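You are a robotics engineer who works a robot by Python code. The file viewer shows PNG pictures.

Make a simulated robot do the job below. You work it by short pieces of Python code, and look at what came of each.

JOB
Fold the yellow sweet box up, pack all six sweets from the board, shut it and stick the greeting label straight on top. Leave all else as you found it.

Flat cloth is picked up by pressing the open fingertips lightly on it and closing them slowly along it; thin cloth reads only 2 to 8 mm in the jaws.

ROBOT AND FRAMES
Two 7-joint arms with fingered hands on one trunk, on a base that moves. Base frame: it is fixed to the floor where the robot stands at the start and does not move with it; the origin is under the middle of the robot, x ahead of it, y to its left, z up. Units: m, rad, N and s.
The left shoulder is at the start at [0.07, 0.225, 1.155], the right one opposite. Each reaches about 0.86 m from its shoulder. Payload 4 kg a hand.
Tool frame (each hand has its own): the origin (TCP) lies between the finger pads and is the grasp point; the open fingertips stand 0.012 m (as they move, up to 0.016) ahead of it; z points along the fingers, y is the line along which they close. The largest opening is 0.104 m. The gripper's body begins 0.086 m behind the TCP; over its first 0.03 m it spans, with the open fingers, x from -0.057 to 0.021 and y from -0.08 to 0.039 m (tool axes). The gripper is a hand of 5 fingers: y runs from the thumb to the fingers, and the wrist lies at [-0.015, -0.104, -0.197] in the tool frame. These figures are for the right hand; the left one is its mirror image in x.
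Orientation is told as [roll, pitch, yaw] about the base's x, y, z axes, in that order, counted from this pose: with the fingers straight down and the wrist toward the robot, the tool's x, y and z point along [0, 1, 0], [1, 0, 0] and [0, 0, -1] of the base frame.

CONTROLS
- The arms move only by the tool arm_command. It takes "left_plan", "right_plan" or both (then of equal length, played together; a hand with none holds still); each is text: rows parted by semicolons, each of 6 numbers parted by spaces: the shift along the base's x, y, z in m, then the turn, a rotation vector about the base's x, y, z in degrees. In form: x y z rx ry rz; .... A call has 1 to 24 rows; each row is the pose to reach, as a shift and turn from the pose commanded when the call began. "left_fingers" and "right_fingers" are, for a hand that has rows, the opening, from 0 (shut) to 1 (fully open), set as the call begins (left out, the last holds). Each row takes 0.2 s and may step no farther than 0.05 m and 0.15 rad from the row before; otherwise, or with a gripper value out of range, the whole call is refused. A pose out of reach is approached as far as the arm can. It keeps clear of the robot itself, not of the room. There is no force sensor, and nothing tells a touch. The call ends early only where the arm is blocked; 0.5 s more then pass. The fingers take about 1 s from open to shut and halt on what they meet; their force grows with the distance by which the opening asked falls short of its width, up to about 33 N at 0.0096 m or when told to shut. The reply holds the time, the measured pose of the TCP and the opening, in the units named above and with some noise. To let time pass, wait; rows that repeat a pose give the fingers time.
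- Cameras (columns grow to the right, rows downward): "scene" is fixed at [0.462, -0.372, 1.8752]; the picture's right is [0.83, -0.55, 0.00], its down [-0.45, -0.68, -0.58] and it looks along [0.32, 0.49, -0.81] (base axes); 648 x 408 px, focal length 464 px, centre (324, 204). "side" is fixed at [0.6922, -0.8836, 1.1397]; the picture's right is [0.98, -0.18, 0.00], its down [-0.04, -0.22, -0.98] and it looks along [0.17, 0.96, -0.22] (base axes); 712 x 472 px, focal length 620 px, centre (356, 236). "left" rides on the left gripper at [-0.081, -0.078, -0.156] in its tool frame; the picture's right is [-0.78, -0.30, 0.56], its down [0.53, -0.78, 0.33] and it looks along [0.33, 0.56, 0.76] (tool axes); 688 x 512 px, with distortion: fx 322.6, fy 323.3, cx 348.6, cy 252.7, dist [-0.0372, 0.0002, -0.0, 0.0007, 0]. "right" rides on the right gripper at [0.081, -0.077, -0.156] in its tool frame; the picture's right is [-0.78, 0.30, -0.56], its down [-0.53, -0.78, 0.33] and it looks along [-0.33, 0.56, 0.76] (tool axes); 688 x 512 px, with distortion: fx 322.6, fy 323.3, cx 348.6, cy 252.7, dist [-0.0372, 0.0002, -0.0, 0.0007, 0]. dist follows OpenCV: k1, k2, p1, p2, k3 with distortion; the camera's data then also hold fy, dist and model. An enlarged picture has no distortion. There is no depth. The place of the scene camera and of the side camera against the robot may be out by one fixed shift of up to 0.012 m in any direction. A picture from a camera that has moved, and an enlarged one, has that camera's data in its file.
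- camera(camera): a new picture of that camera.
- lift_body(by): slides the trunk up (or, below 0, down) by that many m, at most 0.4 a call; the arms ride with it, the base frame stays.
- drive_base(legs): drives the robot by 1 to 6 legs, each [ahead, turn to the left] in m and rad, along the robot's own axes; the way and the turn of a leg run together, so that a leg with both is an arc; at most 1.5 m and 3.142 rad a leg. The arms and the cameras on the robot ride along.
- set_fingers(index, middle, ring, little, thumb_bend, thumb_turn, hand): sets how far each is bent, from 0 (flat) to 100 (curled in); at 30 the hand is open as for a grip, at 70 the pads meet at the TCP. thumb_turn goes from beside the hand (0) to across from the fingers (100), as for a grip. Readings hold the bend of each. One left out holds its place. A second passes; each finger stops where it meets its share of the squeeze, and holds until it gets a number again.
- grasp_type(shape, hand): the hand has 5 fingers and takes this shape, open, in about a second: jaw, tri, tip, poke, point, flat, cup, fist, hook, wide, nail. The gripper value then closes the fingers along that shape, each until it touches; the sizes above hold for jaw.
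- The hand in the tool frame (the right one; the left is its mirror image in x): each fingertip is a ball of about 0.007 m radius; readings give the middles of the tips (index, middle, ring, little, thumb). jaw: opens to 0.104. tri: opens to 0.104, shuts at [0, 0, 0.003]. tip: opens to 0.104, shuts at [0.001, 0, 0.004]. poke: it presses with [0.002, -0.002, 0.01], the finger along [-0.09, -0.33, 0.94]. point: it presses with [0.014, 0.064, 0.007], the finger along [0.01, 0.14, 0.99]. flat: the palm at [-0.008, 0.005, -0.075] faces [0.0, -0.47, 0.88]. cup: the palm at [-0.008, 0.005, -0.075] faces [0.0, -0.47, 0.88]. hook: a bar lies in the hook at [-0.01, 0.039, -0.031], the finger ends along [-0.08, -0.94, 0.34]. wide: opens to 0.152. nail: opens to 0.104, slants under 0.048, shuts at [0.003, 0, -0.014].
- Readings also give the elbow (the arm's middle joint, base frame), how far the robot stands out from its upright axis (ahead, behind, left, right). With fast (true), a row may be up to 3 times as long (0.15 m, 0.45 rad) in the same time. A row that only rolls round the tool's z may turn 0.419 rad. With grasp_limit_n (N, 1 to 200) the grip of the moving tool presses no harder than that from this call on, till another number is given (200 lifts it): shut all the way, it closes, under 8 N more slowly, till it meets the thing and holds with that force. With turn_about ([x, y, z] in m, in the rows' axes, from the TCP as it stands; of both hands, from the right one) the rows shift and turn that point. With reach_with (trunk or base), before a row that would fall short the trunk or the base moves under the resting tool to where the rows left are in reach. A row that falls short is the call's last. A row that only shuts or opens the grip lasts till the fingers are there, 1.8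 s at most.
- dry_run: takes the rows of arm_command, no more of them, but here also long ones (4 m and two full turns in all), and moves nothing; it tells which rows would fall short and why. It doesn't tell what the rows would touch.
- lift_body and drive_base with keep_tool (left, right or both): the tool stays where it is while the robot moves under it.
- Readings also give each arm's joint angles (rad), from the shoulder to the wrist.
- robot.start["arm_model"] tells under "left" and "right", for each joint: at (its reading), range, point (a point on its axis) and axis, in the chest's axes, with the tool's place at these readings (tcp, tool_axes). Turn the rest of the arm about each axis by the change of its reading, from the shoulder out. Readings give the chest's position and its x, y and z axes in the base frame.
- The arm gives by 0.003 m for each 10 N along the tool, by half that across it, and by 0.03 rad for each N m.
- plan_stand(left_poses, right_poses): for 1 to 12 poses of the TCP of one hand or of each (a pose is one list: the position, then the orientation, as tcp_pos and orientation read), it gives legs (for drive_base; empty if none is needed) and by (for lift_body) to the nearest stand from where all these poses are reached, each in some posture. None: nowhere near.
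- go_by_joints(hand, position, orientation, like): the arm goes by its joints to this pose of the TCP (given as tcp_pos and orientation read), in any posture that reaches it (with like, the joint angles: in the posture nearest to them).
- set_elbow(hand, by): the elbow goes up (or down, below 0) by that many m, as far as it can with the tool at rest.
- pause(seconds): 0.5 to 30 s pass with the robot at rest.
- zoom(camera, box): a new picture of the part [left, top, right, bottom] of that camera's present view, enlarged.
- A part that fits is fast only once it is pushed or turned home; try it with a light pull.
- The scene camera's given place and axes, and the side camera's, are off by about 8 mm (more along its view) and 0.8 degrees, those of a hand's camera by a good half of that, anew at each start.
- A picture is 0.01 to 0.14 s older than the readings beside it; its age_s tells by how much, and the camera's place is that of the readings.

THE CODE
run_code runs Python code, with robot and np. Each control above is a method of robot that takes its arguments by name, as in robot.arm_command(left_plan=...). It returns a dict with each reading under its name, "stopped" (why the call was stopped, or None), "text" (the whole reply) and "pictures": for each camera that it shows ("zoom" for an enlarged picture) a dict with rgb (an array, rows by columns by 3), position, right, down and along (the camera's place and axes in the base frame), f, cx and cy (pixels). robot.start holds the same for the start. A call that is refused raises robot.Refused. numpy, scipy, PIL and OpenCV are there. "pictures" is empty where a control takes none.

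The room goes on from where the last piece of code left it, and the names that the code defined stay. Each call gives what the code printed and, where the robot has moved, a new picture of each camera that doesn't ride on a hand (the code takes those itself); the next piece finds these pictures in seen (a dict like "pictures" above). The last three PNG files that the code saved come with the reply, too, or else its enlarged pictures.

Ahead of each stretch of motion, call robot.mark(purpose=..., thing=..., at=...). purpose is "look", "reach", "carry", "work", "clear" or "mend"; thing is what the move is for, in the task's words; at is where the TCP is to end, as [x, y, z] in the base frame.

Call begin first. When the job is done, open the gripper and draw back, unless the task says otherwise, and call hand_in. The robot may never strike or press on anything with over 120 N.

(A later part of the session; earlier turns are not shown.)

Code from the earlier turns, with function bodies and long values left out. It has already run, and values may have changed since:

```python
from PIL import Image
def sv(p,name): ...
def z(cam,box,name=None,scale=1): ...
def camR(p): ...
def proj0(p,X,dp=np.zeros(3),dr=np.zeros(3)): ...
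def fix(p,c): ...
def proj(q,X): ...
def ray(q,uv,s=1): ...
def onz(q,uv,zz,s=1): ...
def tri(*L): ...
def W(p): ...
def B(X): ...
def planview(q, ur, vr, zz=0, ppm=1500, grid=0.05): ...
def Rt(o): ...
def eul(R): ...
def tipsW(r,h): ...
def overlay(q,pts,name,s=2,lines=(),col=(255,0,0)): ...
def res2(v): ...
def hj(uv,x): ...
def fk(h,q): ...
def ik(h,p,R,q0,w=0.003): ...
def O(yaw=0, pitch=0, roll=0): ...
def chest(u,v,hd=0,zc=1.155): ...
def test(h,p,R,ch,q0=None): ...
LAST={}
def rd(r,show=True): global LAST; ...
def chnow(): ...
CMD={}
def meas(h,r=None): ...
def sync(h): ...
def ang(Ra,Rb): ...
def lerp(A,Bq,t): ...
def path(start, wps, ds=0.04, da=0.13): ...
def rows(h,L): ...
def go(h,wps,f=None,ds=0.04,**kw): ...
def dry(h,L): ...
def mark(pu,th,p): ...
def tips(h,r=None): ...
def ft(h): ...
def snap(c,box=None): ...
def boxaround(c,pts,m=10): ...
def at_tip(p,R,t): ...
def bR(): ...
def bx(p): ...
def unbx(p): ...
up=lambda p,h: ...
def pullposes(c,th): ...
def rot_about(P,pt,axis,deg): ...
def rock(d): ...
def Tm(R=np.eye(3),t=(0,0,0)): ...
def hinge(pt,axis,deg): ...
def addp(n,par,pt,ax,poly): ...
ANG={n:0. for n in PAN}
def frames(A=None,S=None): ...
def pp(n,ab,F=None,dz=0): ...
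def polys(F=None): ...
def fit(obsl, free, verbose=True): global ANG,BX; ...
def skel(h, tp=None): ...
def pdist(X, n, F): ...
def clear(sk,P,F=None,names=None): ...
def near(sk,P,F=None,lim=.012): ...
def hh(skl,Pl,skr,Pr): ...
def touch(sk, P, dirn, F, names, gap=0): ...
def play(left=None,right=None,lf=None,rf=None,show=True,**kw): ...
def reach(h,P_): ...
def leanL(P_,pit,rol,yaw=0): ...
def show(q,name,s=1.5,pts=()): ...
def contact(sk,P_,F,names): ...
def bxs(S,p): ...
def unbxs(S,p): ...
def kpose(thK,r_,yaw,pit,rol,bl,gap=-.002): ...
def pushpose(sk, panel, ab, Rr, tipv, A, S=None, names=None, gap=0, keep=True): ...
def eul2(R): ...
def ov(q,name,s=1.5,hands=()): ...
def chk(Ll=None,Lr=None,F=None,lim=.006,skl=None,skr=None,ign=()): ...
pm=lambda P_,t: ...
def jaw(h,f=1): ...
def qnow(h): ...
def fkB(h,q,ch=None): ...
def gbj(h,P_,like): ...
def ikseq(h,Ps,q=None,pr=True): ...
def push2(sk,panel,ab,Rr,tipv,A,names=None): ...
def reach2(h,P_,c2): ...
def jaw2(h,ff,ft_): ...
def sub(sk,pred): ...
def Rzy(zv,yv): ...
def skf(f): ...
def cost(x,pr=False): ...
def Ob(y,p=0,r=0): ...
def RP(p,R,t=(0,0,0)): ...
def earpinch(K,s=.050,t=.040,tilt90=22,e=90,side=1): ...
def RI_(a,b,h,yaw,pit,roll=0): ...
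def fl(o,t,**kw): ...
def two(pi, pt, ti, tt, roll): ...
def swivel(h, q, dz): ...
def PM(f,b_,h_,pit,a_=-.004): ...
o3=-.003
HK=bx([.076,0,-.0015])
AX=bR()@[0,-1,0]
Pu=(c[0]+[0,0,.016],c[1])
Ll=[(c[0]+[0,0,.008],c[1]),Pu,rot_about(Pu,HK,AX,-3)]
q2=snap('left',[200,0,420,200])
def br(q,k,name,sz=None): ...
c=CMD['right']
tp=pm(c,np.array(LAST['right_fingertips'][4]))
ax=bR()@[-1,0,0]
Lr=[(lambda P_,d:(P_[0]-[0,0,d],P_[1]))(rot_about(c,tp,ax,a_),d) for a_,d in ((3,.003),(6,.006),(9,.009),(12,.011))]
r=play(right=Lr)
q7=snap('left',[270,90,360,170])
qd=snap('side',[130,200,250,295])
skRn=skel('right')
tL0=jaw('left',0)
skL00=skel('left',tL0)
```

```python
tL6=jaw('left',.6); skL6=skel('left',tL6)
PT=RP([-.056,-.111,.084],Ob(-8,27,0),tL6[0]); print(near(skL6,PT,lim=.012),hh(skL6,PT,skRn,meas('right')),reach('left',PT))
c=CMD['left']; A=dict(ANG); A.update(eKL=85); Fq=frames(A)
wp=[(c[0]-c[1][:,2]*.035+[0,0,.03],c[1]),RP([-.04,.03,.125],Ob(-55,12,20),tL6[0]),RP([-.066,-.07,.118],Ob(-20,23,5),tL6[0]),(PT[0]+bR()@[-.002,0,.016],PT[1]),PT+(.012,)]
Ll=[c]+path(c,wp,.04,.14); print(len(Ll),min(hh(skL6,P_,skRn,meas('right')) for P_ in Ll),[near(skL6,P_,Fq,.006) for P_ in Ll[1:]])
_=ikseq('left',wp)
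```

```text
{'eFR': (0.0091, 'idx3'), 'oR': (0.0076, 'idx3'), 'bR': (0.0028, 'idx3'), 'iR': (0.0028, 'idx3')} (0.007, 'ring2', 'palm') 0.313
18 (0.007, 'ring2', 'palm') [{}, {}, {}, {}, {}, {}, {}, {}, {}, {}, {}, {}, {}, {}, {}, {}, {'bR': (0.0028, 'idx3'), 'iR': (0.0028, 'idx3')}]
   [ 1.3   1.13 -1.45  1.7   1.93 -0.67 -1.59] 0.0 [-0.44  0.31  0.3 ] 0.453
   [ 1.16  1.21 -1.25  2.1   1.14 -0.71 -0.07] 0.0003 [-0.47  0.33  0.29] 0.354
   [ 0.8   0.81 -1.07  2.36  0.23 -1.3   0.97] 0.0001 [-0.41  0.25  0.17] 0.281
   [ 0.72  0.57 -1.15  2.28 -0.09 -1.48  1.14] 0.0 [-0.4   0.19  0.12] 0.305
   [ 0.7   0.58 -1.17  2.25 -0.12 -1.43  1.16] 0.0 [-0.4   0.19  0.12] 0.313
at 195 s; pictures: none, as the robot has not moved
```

```python
PT=RP([-.059,-.111,.084],Ob(-8,30,0),tL6[0])
wp[-2]=(PT[0]+bR()@[-.002,0,.016],PT[1]); wp[-1]=PT+(.012,)
Ll=[c]+path(c,wp,.04,.14)
mark('reach','right inner wall of the sweet box',PT[0])
r=play(left=Ll,lf=.6); print(unbx(tips('left')).round(4))
q=snap('right'); show(q,'a.png',1.3)
```

```text
t 200.7 stopped: None chest [-0.664 -0.2    0.332]
  left [-0.1676 -0.1523  0.0715] ypr [-9.2 29.7 -0.1] w 0.0631 q [ 0.95  0.63 -1.48  2.25 -0.15 -1.46  1.43] el [-0.36  0.2   0.17]
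  right [-0.087  -0.1662  0.028 ] ypr [ 88.8 -11.9  -0.1] w 0.0156 q [ 1.55  0.15 -1.85  1.11  1.97 -0.96 -0.74] el [-0.27 -0.46  0.32]
  err left [-0.0008 -0.0021  0.0003] [-0.   0.3  0.2]
[[-0.0609 -0.1122  0.0869]
 [-0.0594 -0.0954  0.0877]
 [-0.0582 -0.0788  0.091 ]
 [-0.0607 -0.0647  0.1019]
 [-0.1271 -0.0975  0.0494]]
at 201 s; pictures: scene, side, a.png
```

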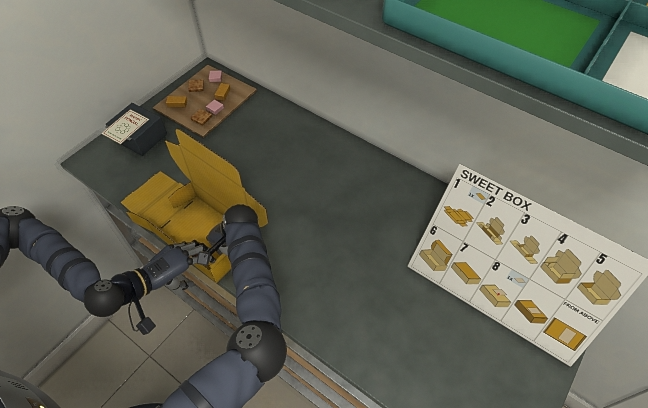

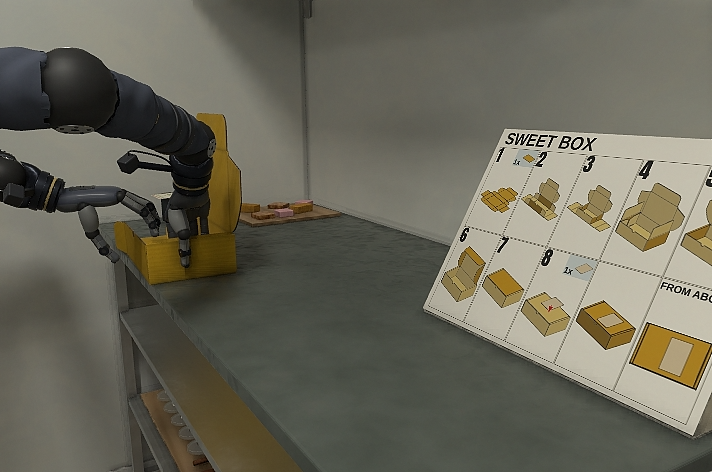

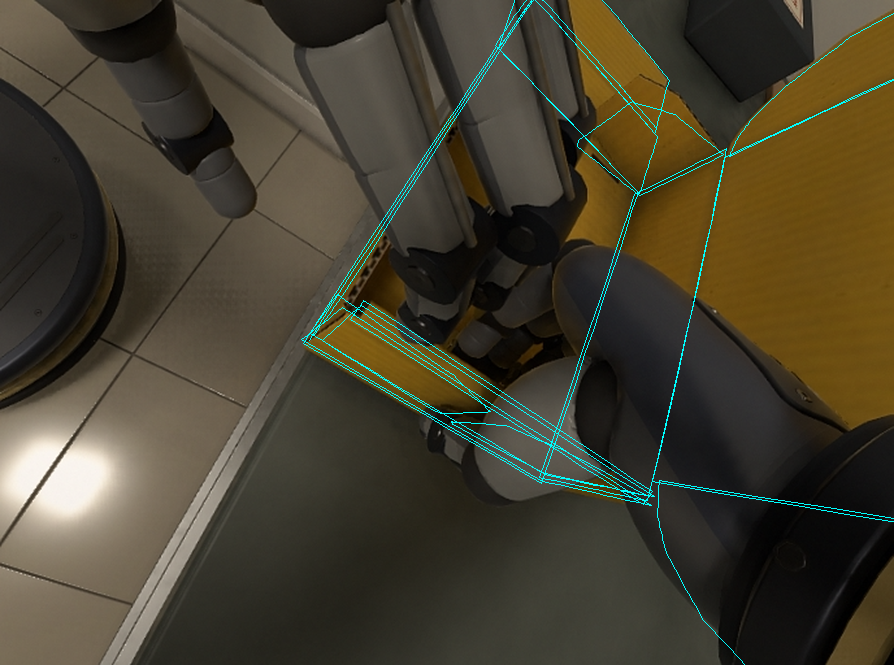

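```python
c=CMD['left']; mark('work','right inner wall of the sweet box',c[0]-[0,0,.01])
r=play(left=[(c[0]+bR()@[.001,-.0005,-d],c[1]) for d in (.006,.012,.018,.024)]); print(unbx(tips('left')).round(4)); ft('left'); ft('right')
qd=snap('side',[130,200,250,295]); br(qd,1.3,'b.png'); q2=snap('left'); br(q2,1.6,'a.png',(1032,768)); q=snap('right',[200,170,400,320]); br(q,1.4,'c.png')
```

```text
t 201.9 stopped: None chest [-0.666 -0.2    0.332]
  left [-0.1663 -0.1542  0.0566] ypr [-9.2 31.7 -0.4] w 0.0658 q [ 0.92  0.63 -1.52  2.23 -0.23 -1.43  1.47] el [-0.37  0.2   0.16]
  right [-0.0873 -0.1663  0.028 ] ypr [ 88.6 -12.1  -0.3] w 0.0156 q [ 1.55  0.15 -1.85  1.11  1.97 -0.97 -0.74] el [-0.27 -0.46  0.32]
  err left [-0.0005 -0.0035  0.0094] [-0.6 -1.7  0.1]
[[-0.0552 -0.1151  0.0779]
 [-0.0586 -0.0972  0.0739]
 [-0.0575 -0.0806  0.0771]
 [-0.0603 -0.0664  0.0878]
 [-0.1264 -0.0996  0.0332]]
left jaw [41.0, 46.0, 46.0, 46.0, 45.0, 100.0] [[-0.0059, 0.0451, 0.0029], [0.0114, 0.0381, 0.0031], [0.028, 0.0388, -0.0003], [0.0416, 0.0405, -0.012], [0.0, -0.0402, 0.0026]]
right jaw [71.0, 70.0, 69.0, 67.0, 64.0, 100.0] [[0.0045, 0.0088, 0.0001], [-0.0112, 0.0101, -0.0004], [-0.0271, 0.0101, -0.0017], [-0.0419, 0.0141, -0.0119], [-0.0009, -0.0086, -0.0002]]
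at 202 s; pictures: scene, side, b.png, a.png, c.png
```

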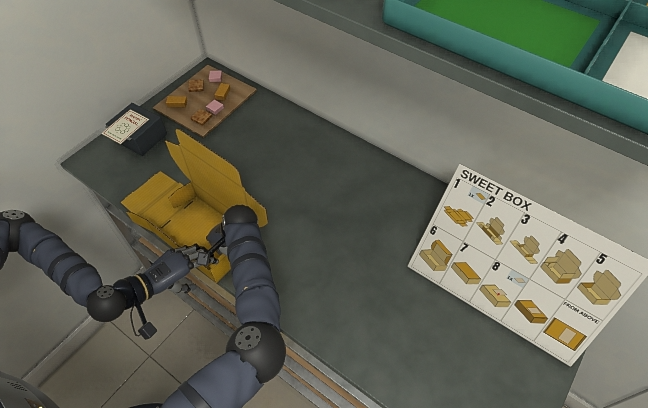

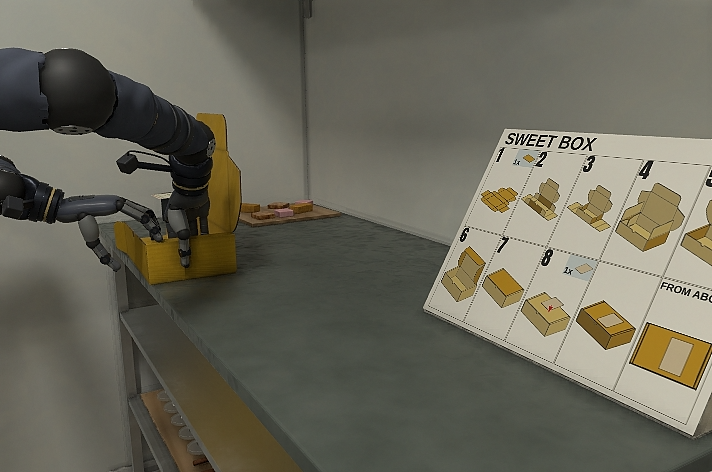

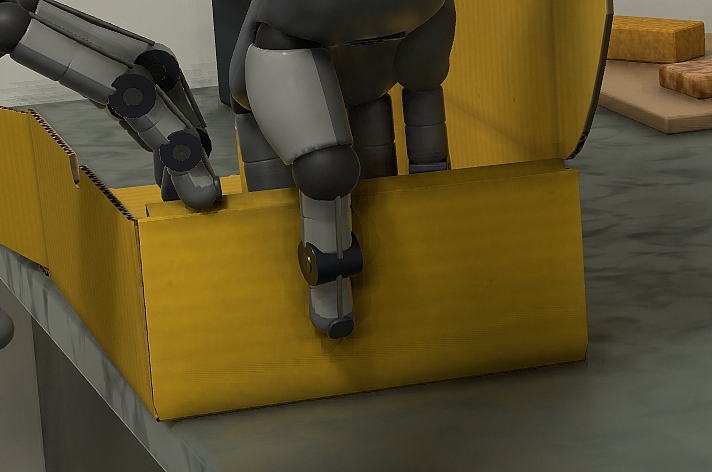

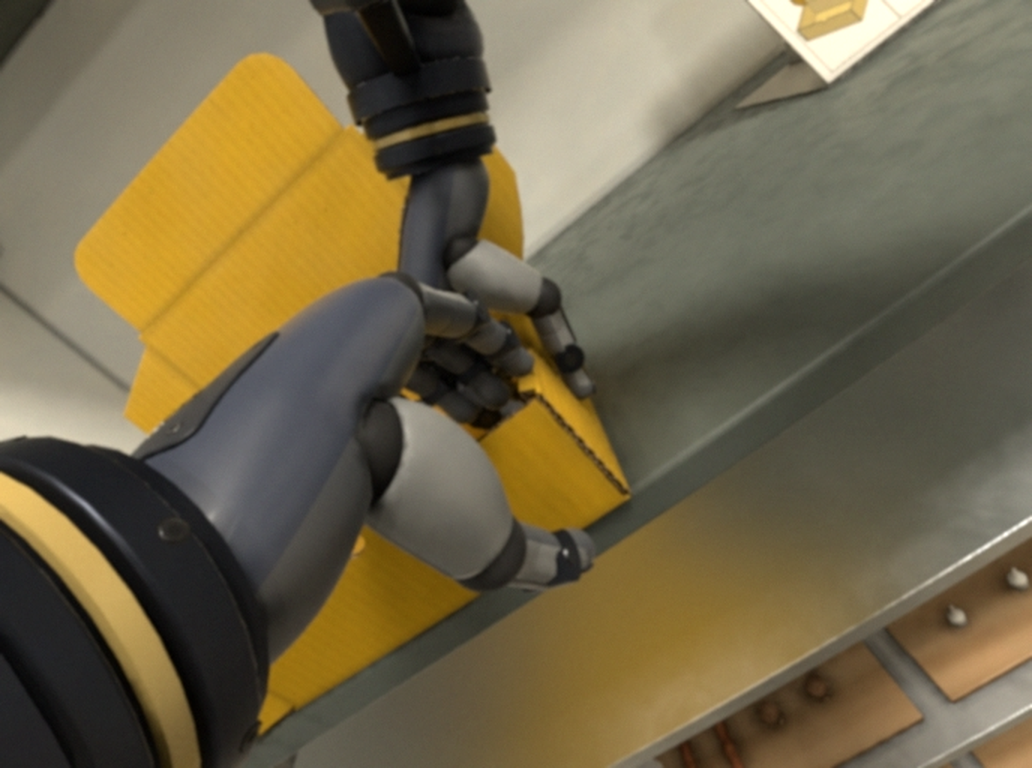

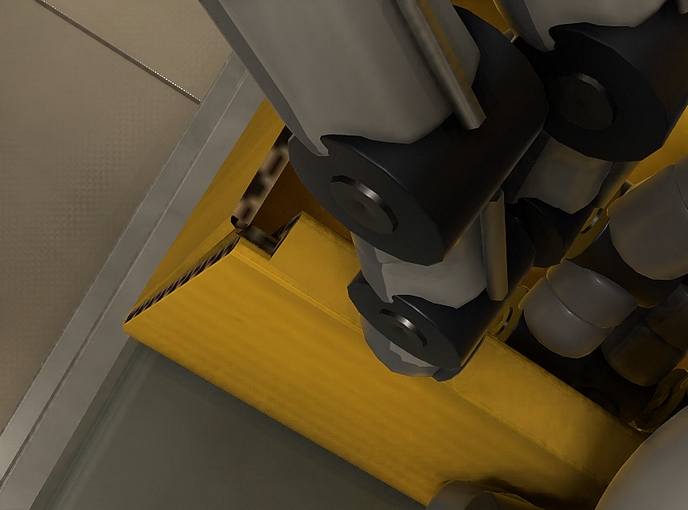

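```python
c=CMD['left']
r=play(left=[(c[0]-[0,0,.005],c[1]),(c[0]-[0,0,.008],c[1]),(c[0]-[0,0,.008],c[1])],show=False); print(unbx(tips('left'))[0].round(4))
Pup=RP([-.075,-.02,.125],Ob(-10,22,0),tL6[0])
mark('clear','right inner wall of the sweet box',Pup[0])
r=play(left=path(CMD['left'],[(c[0]+[-.003,.003,.045],c[1],.03),Pup],.04),show=False)
cR=CMD['right']; PRg=RP([-.016,-.113,.034],Ob(90,-2))
r=play(right=path(cR,[PRg],.008,.07),rf=.4); print(unbx(tips('right')).round(3))
qd=snap('side',[130,200,250,295]); br(qd,1.3,'b.png'); q=snap('right',[180,150,420,330]); br(q,1.4,'c.png'); qs=snap('scene',[110,110,330,320]); br(qs,1.2,'a.png',(972,612))
```

```text
[-0.0571 -0.1152  0.0756]
t 206.4 stopped: None chest [-0.661 -0.198  0.33 ]
  left [-0.1788 -0.0589  0.1149] ypr [-10.9  21.9  -0.2] w 0.0638 q [ 1.07  1.   -1.34  2.43  0.28 -1.3   1.31] el [-0.42  0.29  0.24]
  right [-0.0913 -0.1657  0.0354] ypr [88.6 -1.8  0.2] w 0.0431 q [ 1.49  0.28 -1.76  1.22  2.01 -0.88 -0.8 ] el [-0.27 -0.5   0.3 ]
  err right [-0.0026 -0.0003  0.0014] [0.2 0.2 0. ]
[[-0.025 -0.081  0.031]
 [-0.008 -0.084  0.032]
 [ 0.007 -0.086  0.034]
 [ 0.024 -0.085  0.046]
 [-0.02  -0.143  0.035]]
at 207 s; pictures: scene, side, b.png, c.png, a.png
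```

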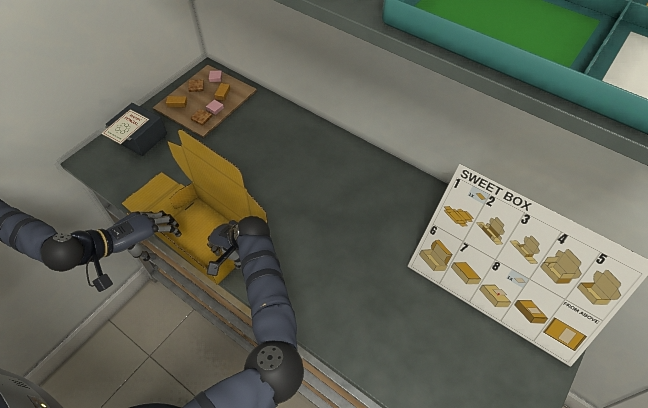

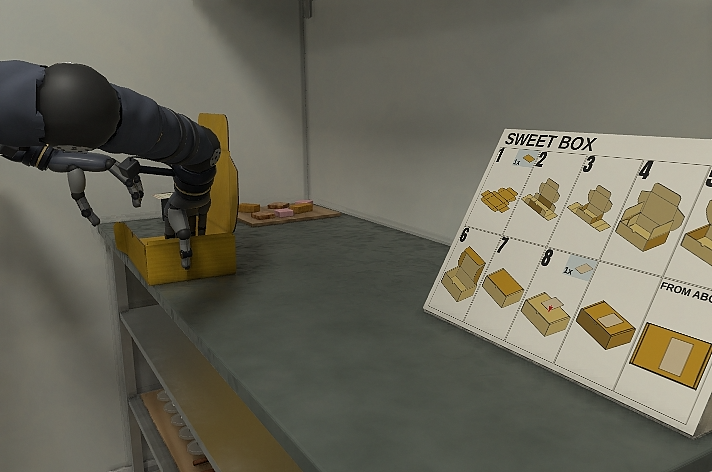

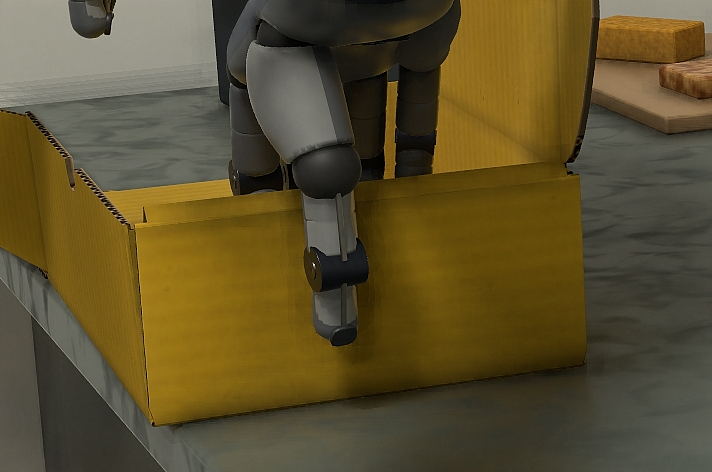

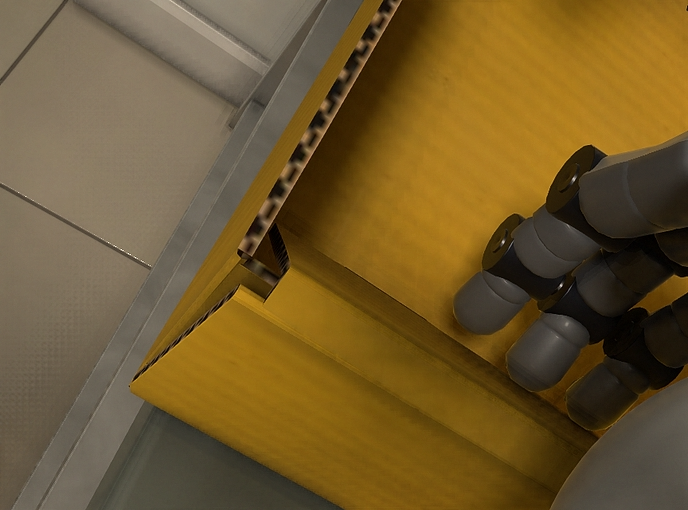

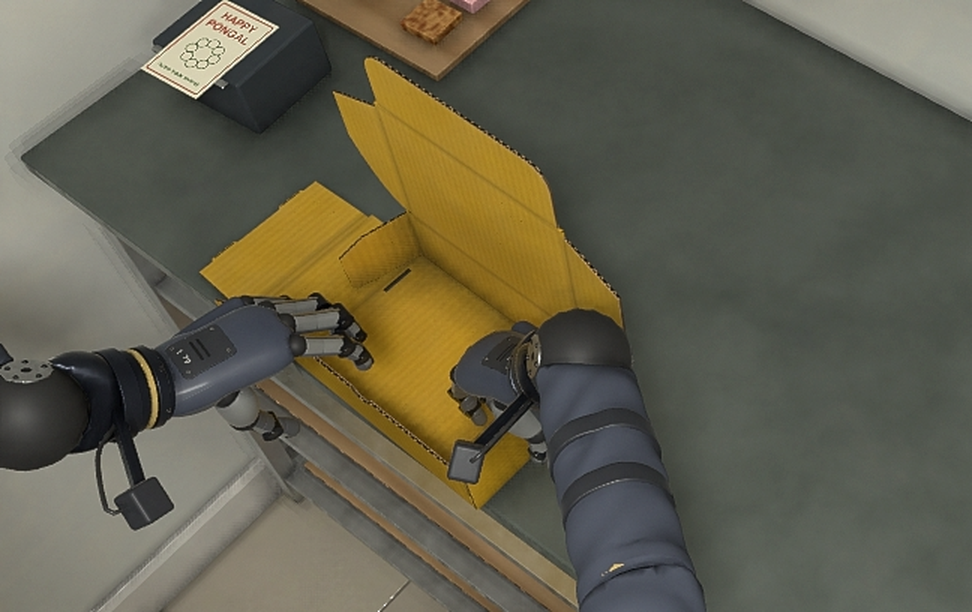

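```python
q2=snap('left'); br(q2,1.6,'a.png',(1032,768)); uv=proj(q2,W(bx([.03,-.11,.01])))[0]; print(uv)
q3=snap('left',[int(uv[0]-70),int(uv[1]-55),int(uv[0]+70),int(uv[1]+55)]); br(q3,2.2,'b.png',(1032,768)); ft('right')
```

```text
[460.7762 214.4108]
right jaw [51.0, 54.0, 56.0, 55.0, 55.0, 100.0] [[0.0059, 0.0322, 0.0033], [-0.0103, 0.0291, 0.0023], [-0.0259, 0.027, 0.0], [-0.0427, 0.0281, -0.0121], [0.0012, -0.0299, 0.0015]]
at 207 s; pictures: a.png, b.png
```

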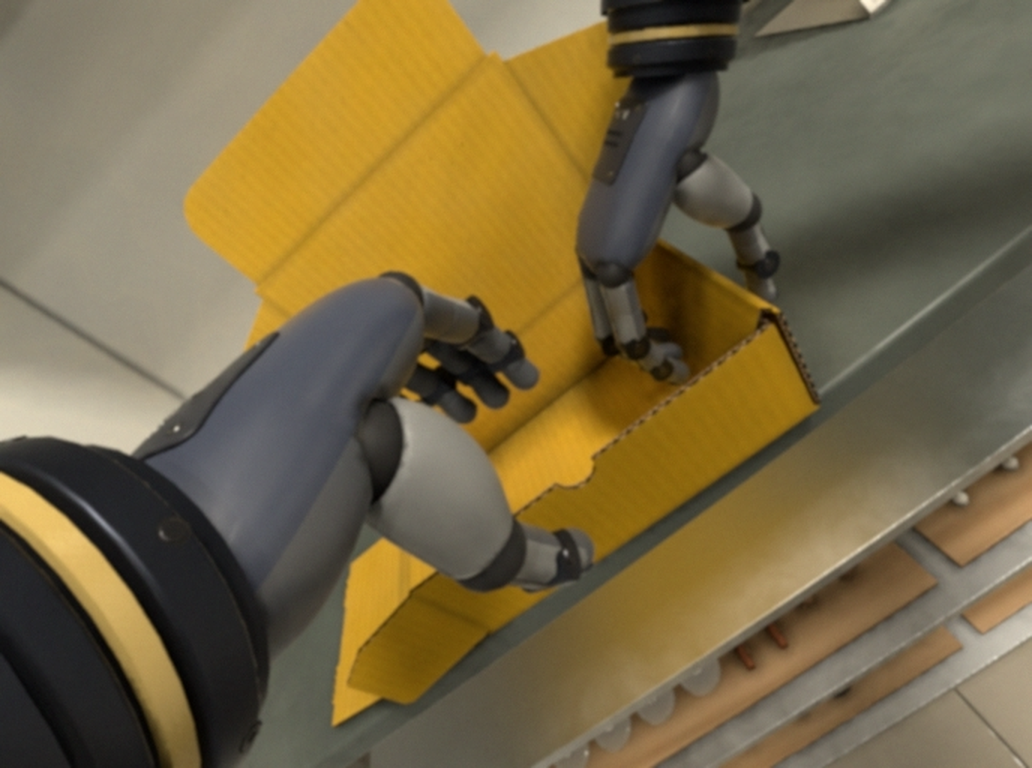

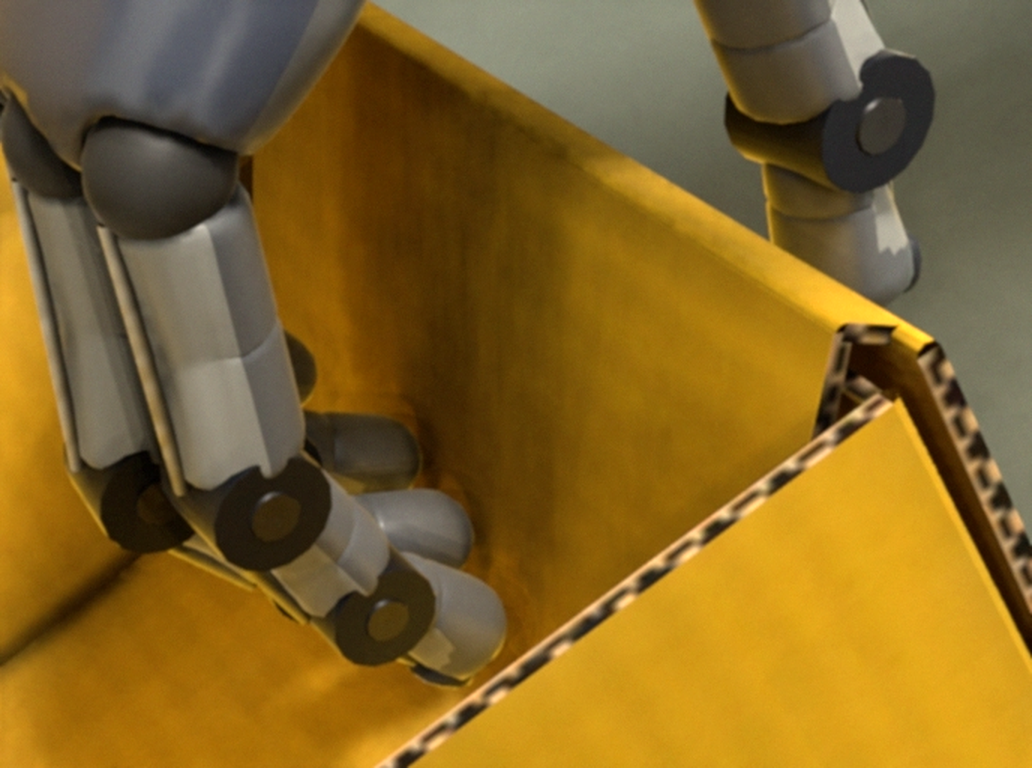

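```python
ANG.update(oR=86,bR=65,iR=90,K=88,F=84,eKL=80,wR=10,lid=1.6)
obs=[(qs,1.5,'wL',(.267,.168),(333,92)),(qs,1.5,'iL',(-.0702,.264),(200,272)),(qs,1.5,'iL',(.0702,.264),(316,181)),(qs,1.5,'oL',(.0775,.189),(373,216)),(qs,1.5,'base',(.076,.118),(421,253)),(qs,1.5,'eKL',(.1445,.1145),(407,213)),(qs,1.5,'eKL',(.1295,.1865),(340,258)),(qs,1.5,'oR',(-.0775,-.118),(479,509),o3),(qs,1.5,'lid',(.296,-.107),(561,229)),
(qd,1,'oR',(-.0775,-.118),(150,424),o3),(qd,1,'oR',(.0775,-.118),(584,362),o3),(qd,1,'F',(-.147,-.1155),(126,224),o3),(qd,1,'F',(-.147,.1155),(27,112),o3),(qd,1,'oR',(-.0775,-.189),(135,227),o3),(q2,1.5,'F',(-.147,-.1155),(773,324),o3),(q2,1.5,'oR',(-.0775,-.118),(818,402),o3),(q2,1.5,'wR',(.289,-.106),(505,62)),(q2,1.5,'lid',(.296,.107),(256,290))]
fit(obs,['u','v','th','F','K','lid','oR','eKL'])
show(qs,'a.png',1.5); show(q3,'b.png',1.5); show(qd,'c.png',1.5)
```

```text
{'u': np.float64(-72.5), 'v': np.float64(-56.6), 'th': np.float64(-1.4), 'F': np.float64(87.8), 'K': np.float64(90.4), 'lid': np.float64(-2.6), 'oR': np.float64(89.4), 'eKL': np.float64(72.3)} res mm [1.6 0.8 0.8 1.4 0.5 1.1 1.1 2.1 3.3 1.1 1.8 0.7 0.7 0.3 1.4 1.9 4.3 2.4]
at 207 s; pictures: a.png, b.png, c.png
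```

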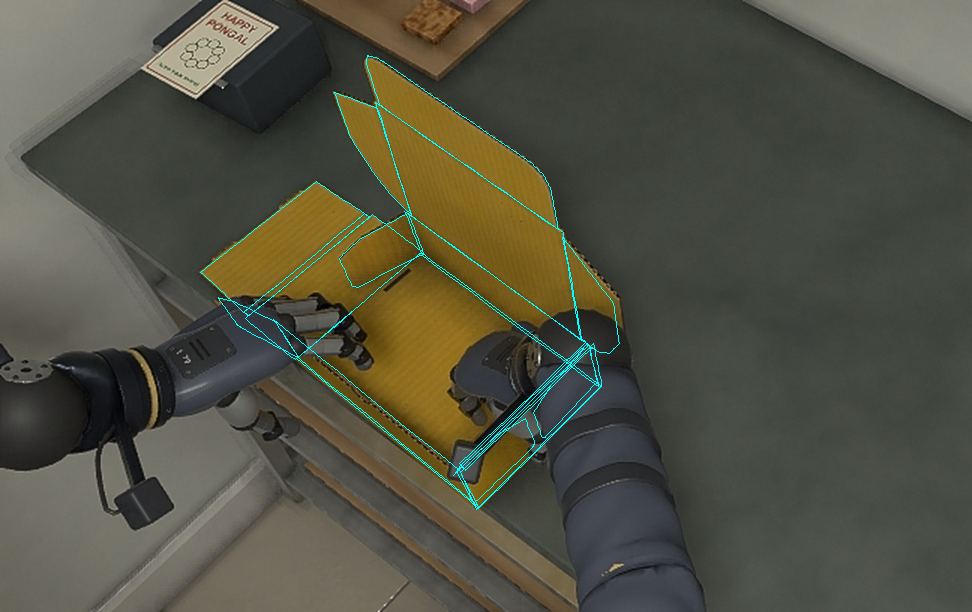

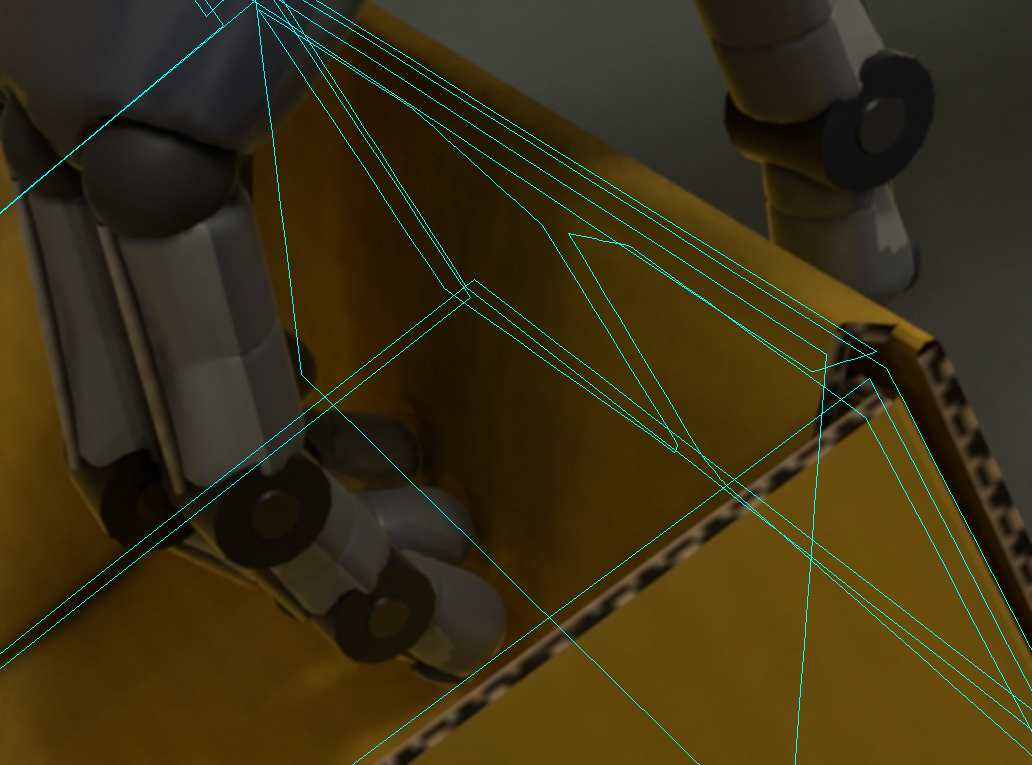

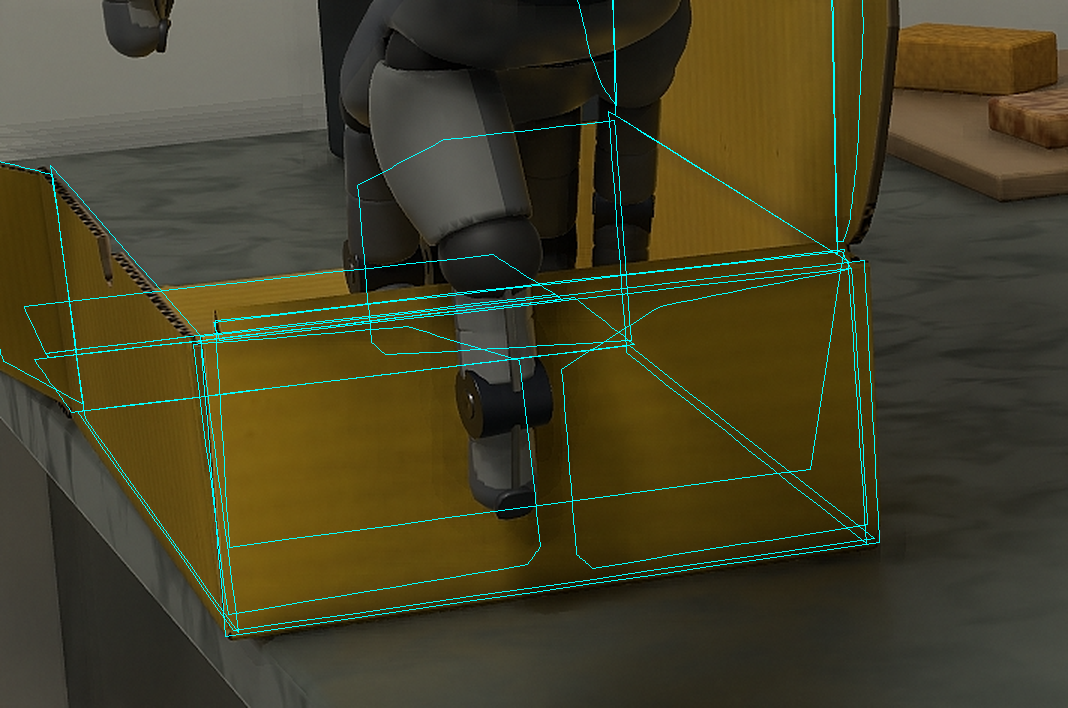

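```python
ANG.update(F=86,K=90,lid=-2,oR=90,bR=70,iR=100)
tL3=jaw('left',.27); skL3=skel('left',tL3); skR2=skel('right',jaw('right',.2))
PT,e=two([-.0485,-.1135,.0795],[-.085,-.104,.057],tL3[0],tL3[4],0); print(e,unbx(pm(PT,tL3[4])).round(3),near(skL3,PT,lim=.01))
PRg=RP([-.002,-.1125,.024],Ob(90,0)); print(hh(skL3,PT,skR2,PRg),near(skR2,PRg,lim=.01),reach('right',PRg))
Pa=(PT[0]+bR()@[-.010,0,.008],PT[1])
Ll=path(CMD['left'],[(Pa[0]+bR()@[-.008,.02,.025],Pa[1]),Pa+(.02,)],.04)
Lr=path(CMD['right'],[(PRg[0]+[.002,0,-.001],PRg[1])],.006)
mark('mend','right inner wall of the sweet box',PT[0])
r=play(left=Ll,right=Lr,lf=.27,rf=.2); print(unbx(tips('left')).round(4)); print(unbx(tips('right')).round(4))
q2=snap('left'); uv=proj(q2,W(bx([-.07,-.11,.06])))[0]; q3=snap('left',[int(uv[0]-70),int(uv[1]-55),int(uv[0]+70),int(uv[1]+55)]); br(q3,1.8,'a.png'); qd=snap('side',[130,200,250,295]); br(qd,1.3,'b.png'); q=snap('right',[180,150,420,330]); br(q,1.4,'c.png')
```

```text
[-5.3 32.5] [-0.085 -0.104  0.057] {'F': (-0.0048, 'th2'), 'eFR': (0.0021, 'th2'), 'oR': (0.0025, 'idx3'), 'bR': (-0.001, 'idx3'), 'iR': (-0.001, 'idx3')}
(0.011, 'ring2', 'palm') {'eFR': (0.005, 'th2'), 'eKR': (0.0058, 'th2'), 'oR': (0.0036, 'th2'), 'bR': (0.0037, 'th1'), 'iR': (-0.0015, 'mid3')} 0.559
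t 208.9 stopped: None chest [-0.66  -0.198  0.33 ]
  left [-0.1539 -0.1613  0.0808] ypr [-6.6 32.  -0.2] w 0.0267 q [ 0.97  0.57 -1.48  2.22 -0.17 -1.53  1.44] el [-0.35  0.18  0.17]
  right [-0.0754 -0.1699  0.0226] ypr [88.8 -0.3  0.4] w 0.0175 q [ 1.44  0.26 -1.72  1.13  2.04 -0.9  -0.9 ] el [-0.27 -0.49  0.29]
  err left [ 0.0004 -0.0011 -0.0012] [-0.1  0.5  0.1]
  err right [-0.0001 -0.0008 -0.0004] [-0.3  0.4  0.3]
[[-0.06   -0.1141  0.089 ]
 [-0.0587 -0.0975  0.0885]
 [-0.0576 -0.0813  0.0923]
 [-0.0613 -0.0664  0.1037]
 [-0.0957 -0.1044  0.066 ]]
[[-0.0056 -0.0995  0.0199]
 [ 0.0107 -0.0971  0.0185]
 [ 0.0266 -0.093   0.0222]
 [ 0.0424 -0.0987  0.0347]
 [ 0.     -0.1229  0.0213]]
at 209 s; pictures: scene, side, a.png, b.png, c.png
```

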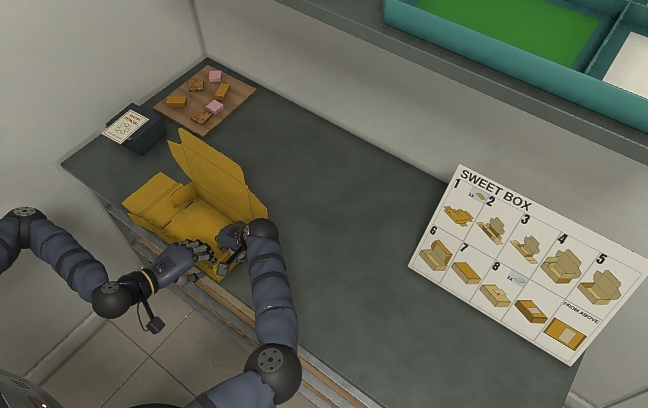

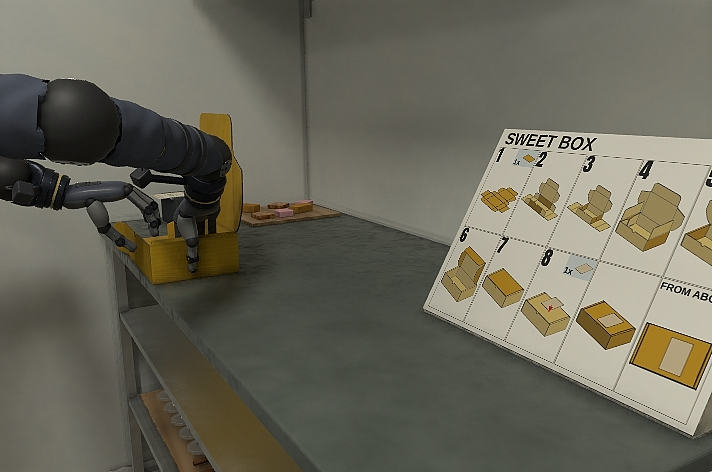

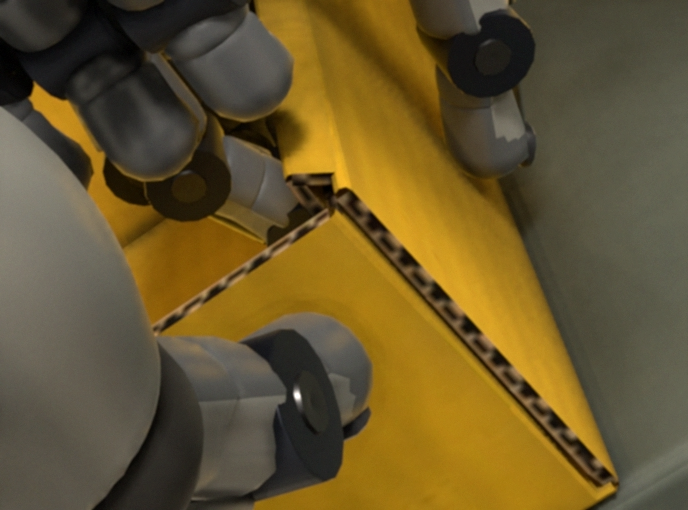

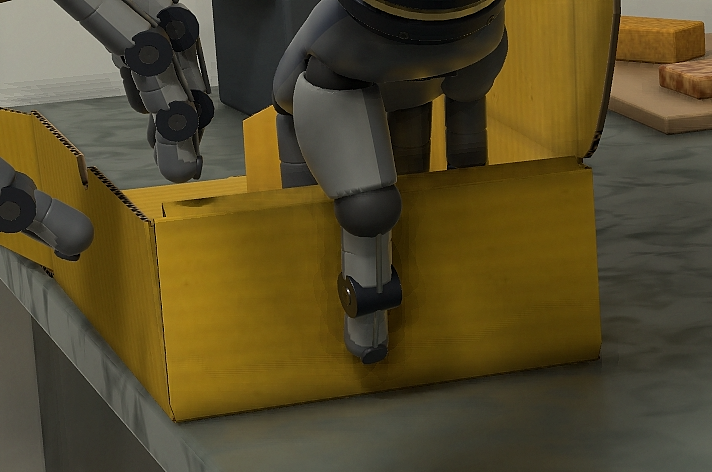

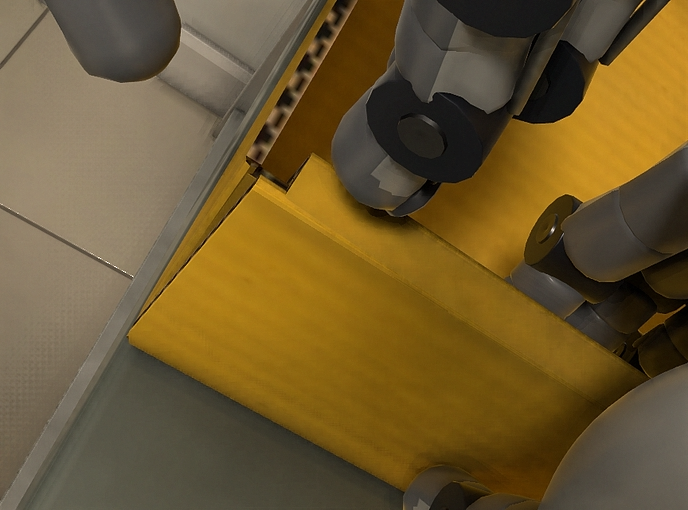

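```python
fit([(qd,1,'oR',(-.0775,-.118),(170,420),o3),(qd,1,'oR',(.0775,-.118),(600,356),o3),(qd,1,'oR',(-.0775,-.189),(156,220),o3),(qd,1,'F',(-.147,.1155),(33,113),o3),(q,1,'oR',(-.0775,-.118),(128,338),o3),(q,1,'oR',(-.0775,-.189),(257,183),o3),(q,1,'F',(-.147,-.1155),(247,160),o3),(q3,1,'oR',(-.0775,-.118),(617,482),o3),(q3,1,'oR',(-.0775,-.189),(348,190),o3)],['u','v','th','F'])
print(unbx(tips('right'))[[1,4]].round(4))
PT,e=two([-.0475,-.1135,.0805],[-.083,-.104,.058],tL3[0],tL3[4],0)
r=play(left=path(CMD['left'],[(PT[0]+bR()@[-.003,.001,.001],PT[1]),(PT[0]+bR()@[.002,.001,0],PT[1],.003)],.006)); print(unbx(tips('left')).round(4)); print(unbx(tips('right'))[[1,4]].round(4))
q2=snap('left'); uv=proj(q2,W(bx([-.07,-.11,.06])))[0]; q3=snap('left',[int(uv[0]-70),int(uv[1]-55),int(uv[0]+70),int(uv[1]+55)]); br(q3,1.8,'a.png'); qd=snap('side',[130,200,250,295]); br(qd,1.3,'b.png'); q=snap('right',[180,150,420,330]); br(q,1.4,'c.png')
```

```text
{'u': np.float64(-68.1), 'v': np.float64(-52.5), 'th': np.float64(0.2), 'F': np.float64(89.1)} res mm [1.6 1.3 0.8 1.7 2.2 1.5 1.2 0.2 1.4]
[[ 0.0035 -0.1014  0.0185]
 [-0.0079 -0.1269  0.0213]]
t 210.6 stopped: None chest [-0.663 -0.2    0.331]
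  left [-0.1331 -0.1589  0.0724] ypr [-5.1 32.6 -0.1] w 0.0297 q [ 0.98  0.56 -1.48  2.15 -0.18 -1.49  1.46] el [-0.35  0.18  0.17]
  right [-0.0752 -0.1701  0.0228] ypr [88.8 -0.3  0.4] w 0.0146 q [ 1.44  0.26 -1.72  1.13  2.04 -0.89 -0.9 ] el [-0.27 -0.49  0.29]
  err left [ 0.0007 -0.0017 -0.0024] [-0.   0.6  0.3]
[[-0.0468 -0.1137  0.0808]
 [-0.0454 -0.0971  0.0803]
 [-0.0443 -0.0809  0.0842]
 [-0.0481 -0.066   0.0955]
 [-0.0833 -0.1041  0.0573]]
[[ 0.0036 -0.1011  0.0183]
 [-0.008  -0.1314  0.02  ]]
at 211 s; pictures: scene, side, a.png, b.png, c.png
```

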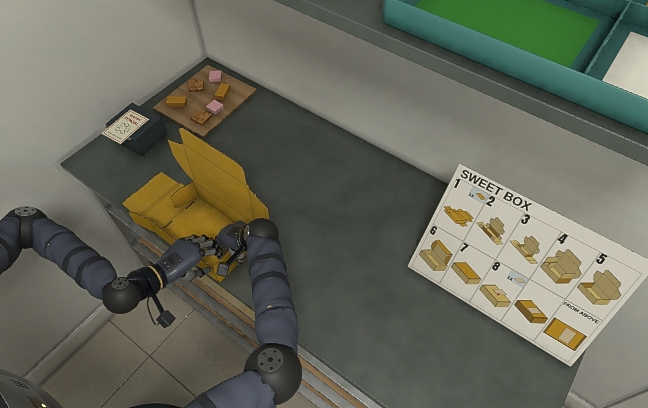

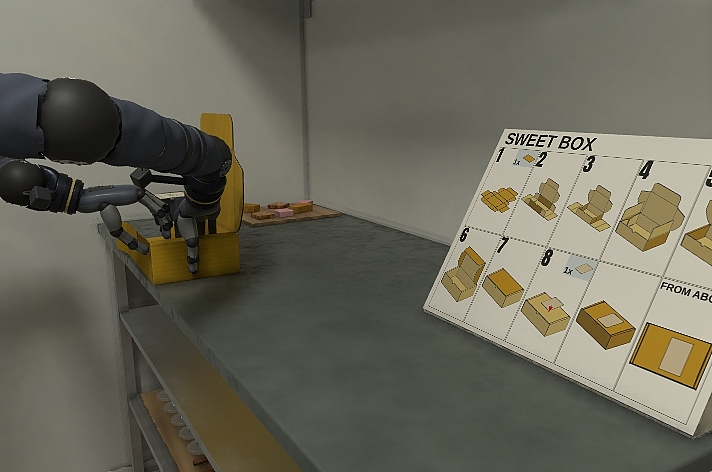

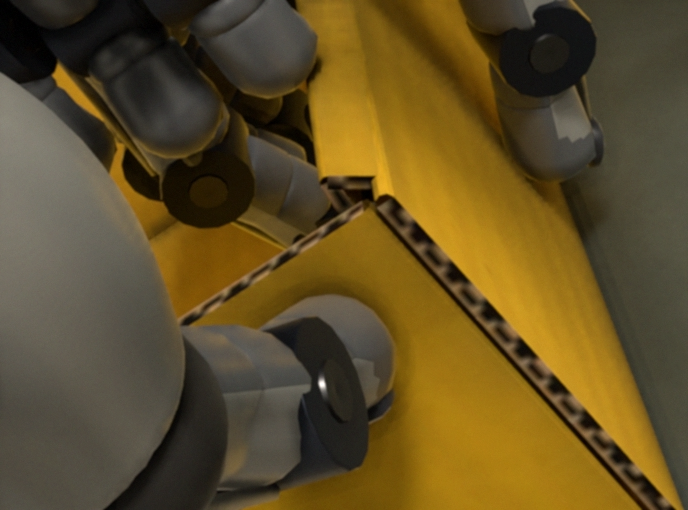

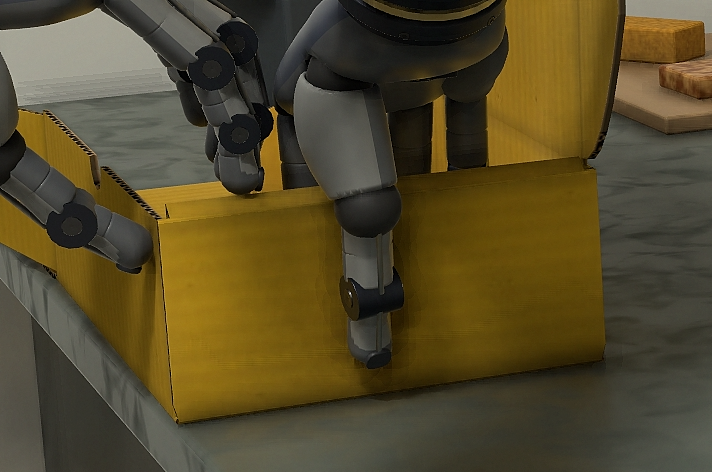

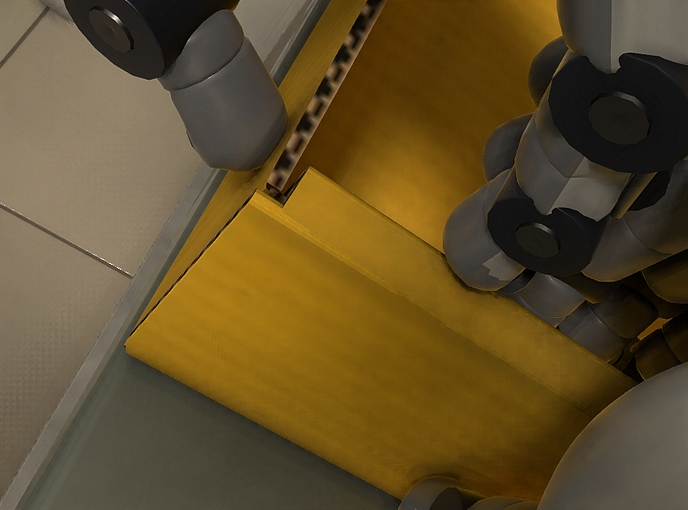

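```python
c=CMD['left']; cR=CMD['right']
Ll=[(c[0]+bR()@[0,-.003,0],c[1])]+[(c[0]+bR()@[0,-.0035,-d],c[1]) for d in (.003,.006,.009,.012,.016,.020,.024,.024,.024)]
r=play(left=Ll,right=[cR]*4+[(cR[0]-[0,0,.003],cR[1])],rf=0.0); print(unbx(tips('left')).round(4)); print(unbx(tips('right')).round(4)); ft('right'); ft('left')
q2=snap('left'); uv=proj(q2,W(bx([-.07,-.11,.06])))[0]; q3=snap('left',[int(uv[0]-70),int(uv[1]-55),int(uv[0]+70),int(uv[1]+55)]); br(q3,1.8,'a.png'); qd=snap('side',[130,200,250,295]); br(qd,1.3,'b.png'); q=snap('right',[180,150,420,330]); br(q,1.4,'c.png')
```

```text
t 213.1 stopped: None chest [-0.664 -0.199  0.33 ]
  left [-0.135  -0.1631  0.061 ] ypr [-5.  34.8 -0.8] w 0.0301 q [ 0.93  0.55 -1.5   2.12 -0.27 -1.47  1.5 ] el [-0.35  0.18  0.16]
  right [-0.0766 -0.1694  0.0208] ypr [88.6  0.1  0.1] w 0.0089 q [ 1.44  0.26 -1.71  1.12  2.04 -0.89 -0.91] el [-0.27 -0.49  0.28]
  err left [-0.0012 -0.0024  0.0102] [-0.8 -1.6  0. ]
  err right [-0.0013 -0.0003  0.0008] [ 0.1  0.1 -0. ]
[[-0.044  -0.1191  0.0734]
 [-0.0478 -0.1016  0.069 ]
 [-0.0505 -0.0842  0.0701]
 [-0.0545 -0.0689  0.0817]
 [-0.0799 -0.1095  0.0496]]
[[-0.0123 -0.105   0.018 ]
 [ 0.0036 -0.1051  0.0179]
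 [ 0.0186 -0.104   0.0224]
 [ 0.0355 -0.1081  0.0335]
 [-0.0095 -0.1223  0.0203]]
right jaw [67.0, 67.0, 67.0, 69.0, 68.0, 100.0] [[0.0037, 0.0117, 0.0028], [-0.0122, 0.0121, 0.0029], [-0.0272, 0.0136, -0.0016], [-0.0442, 0.01, -0.0128], [0.0004, -0.0055, 0.0005]]
left jaw [55.0, 60.0, 63.0, 63.0, 60.0, 100.0] [[-0.0066, 0.0269, 0.0037], [0.0105, 0.02, 0.004], [0.0276, 0.0171, 0.0004], [0.0423, 0.0193, -0.0124], [-0.0003, -0.0167, 0.0022]]
at 213 s; pictures: scene, side, a.png, b.png, c.png
```

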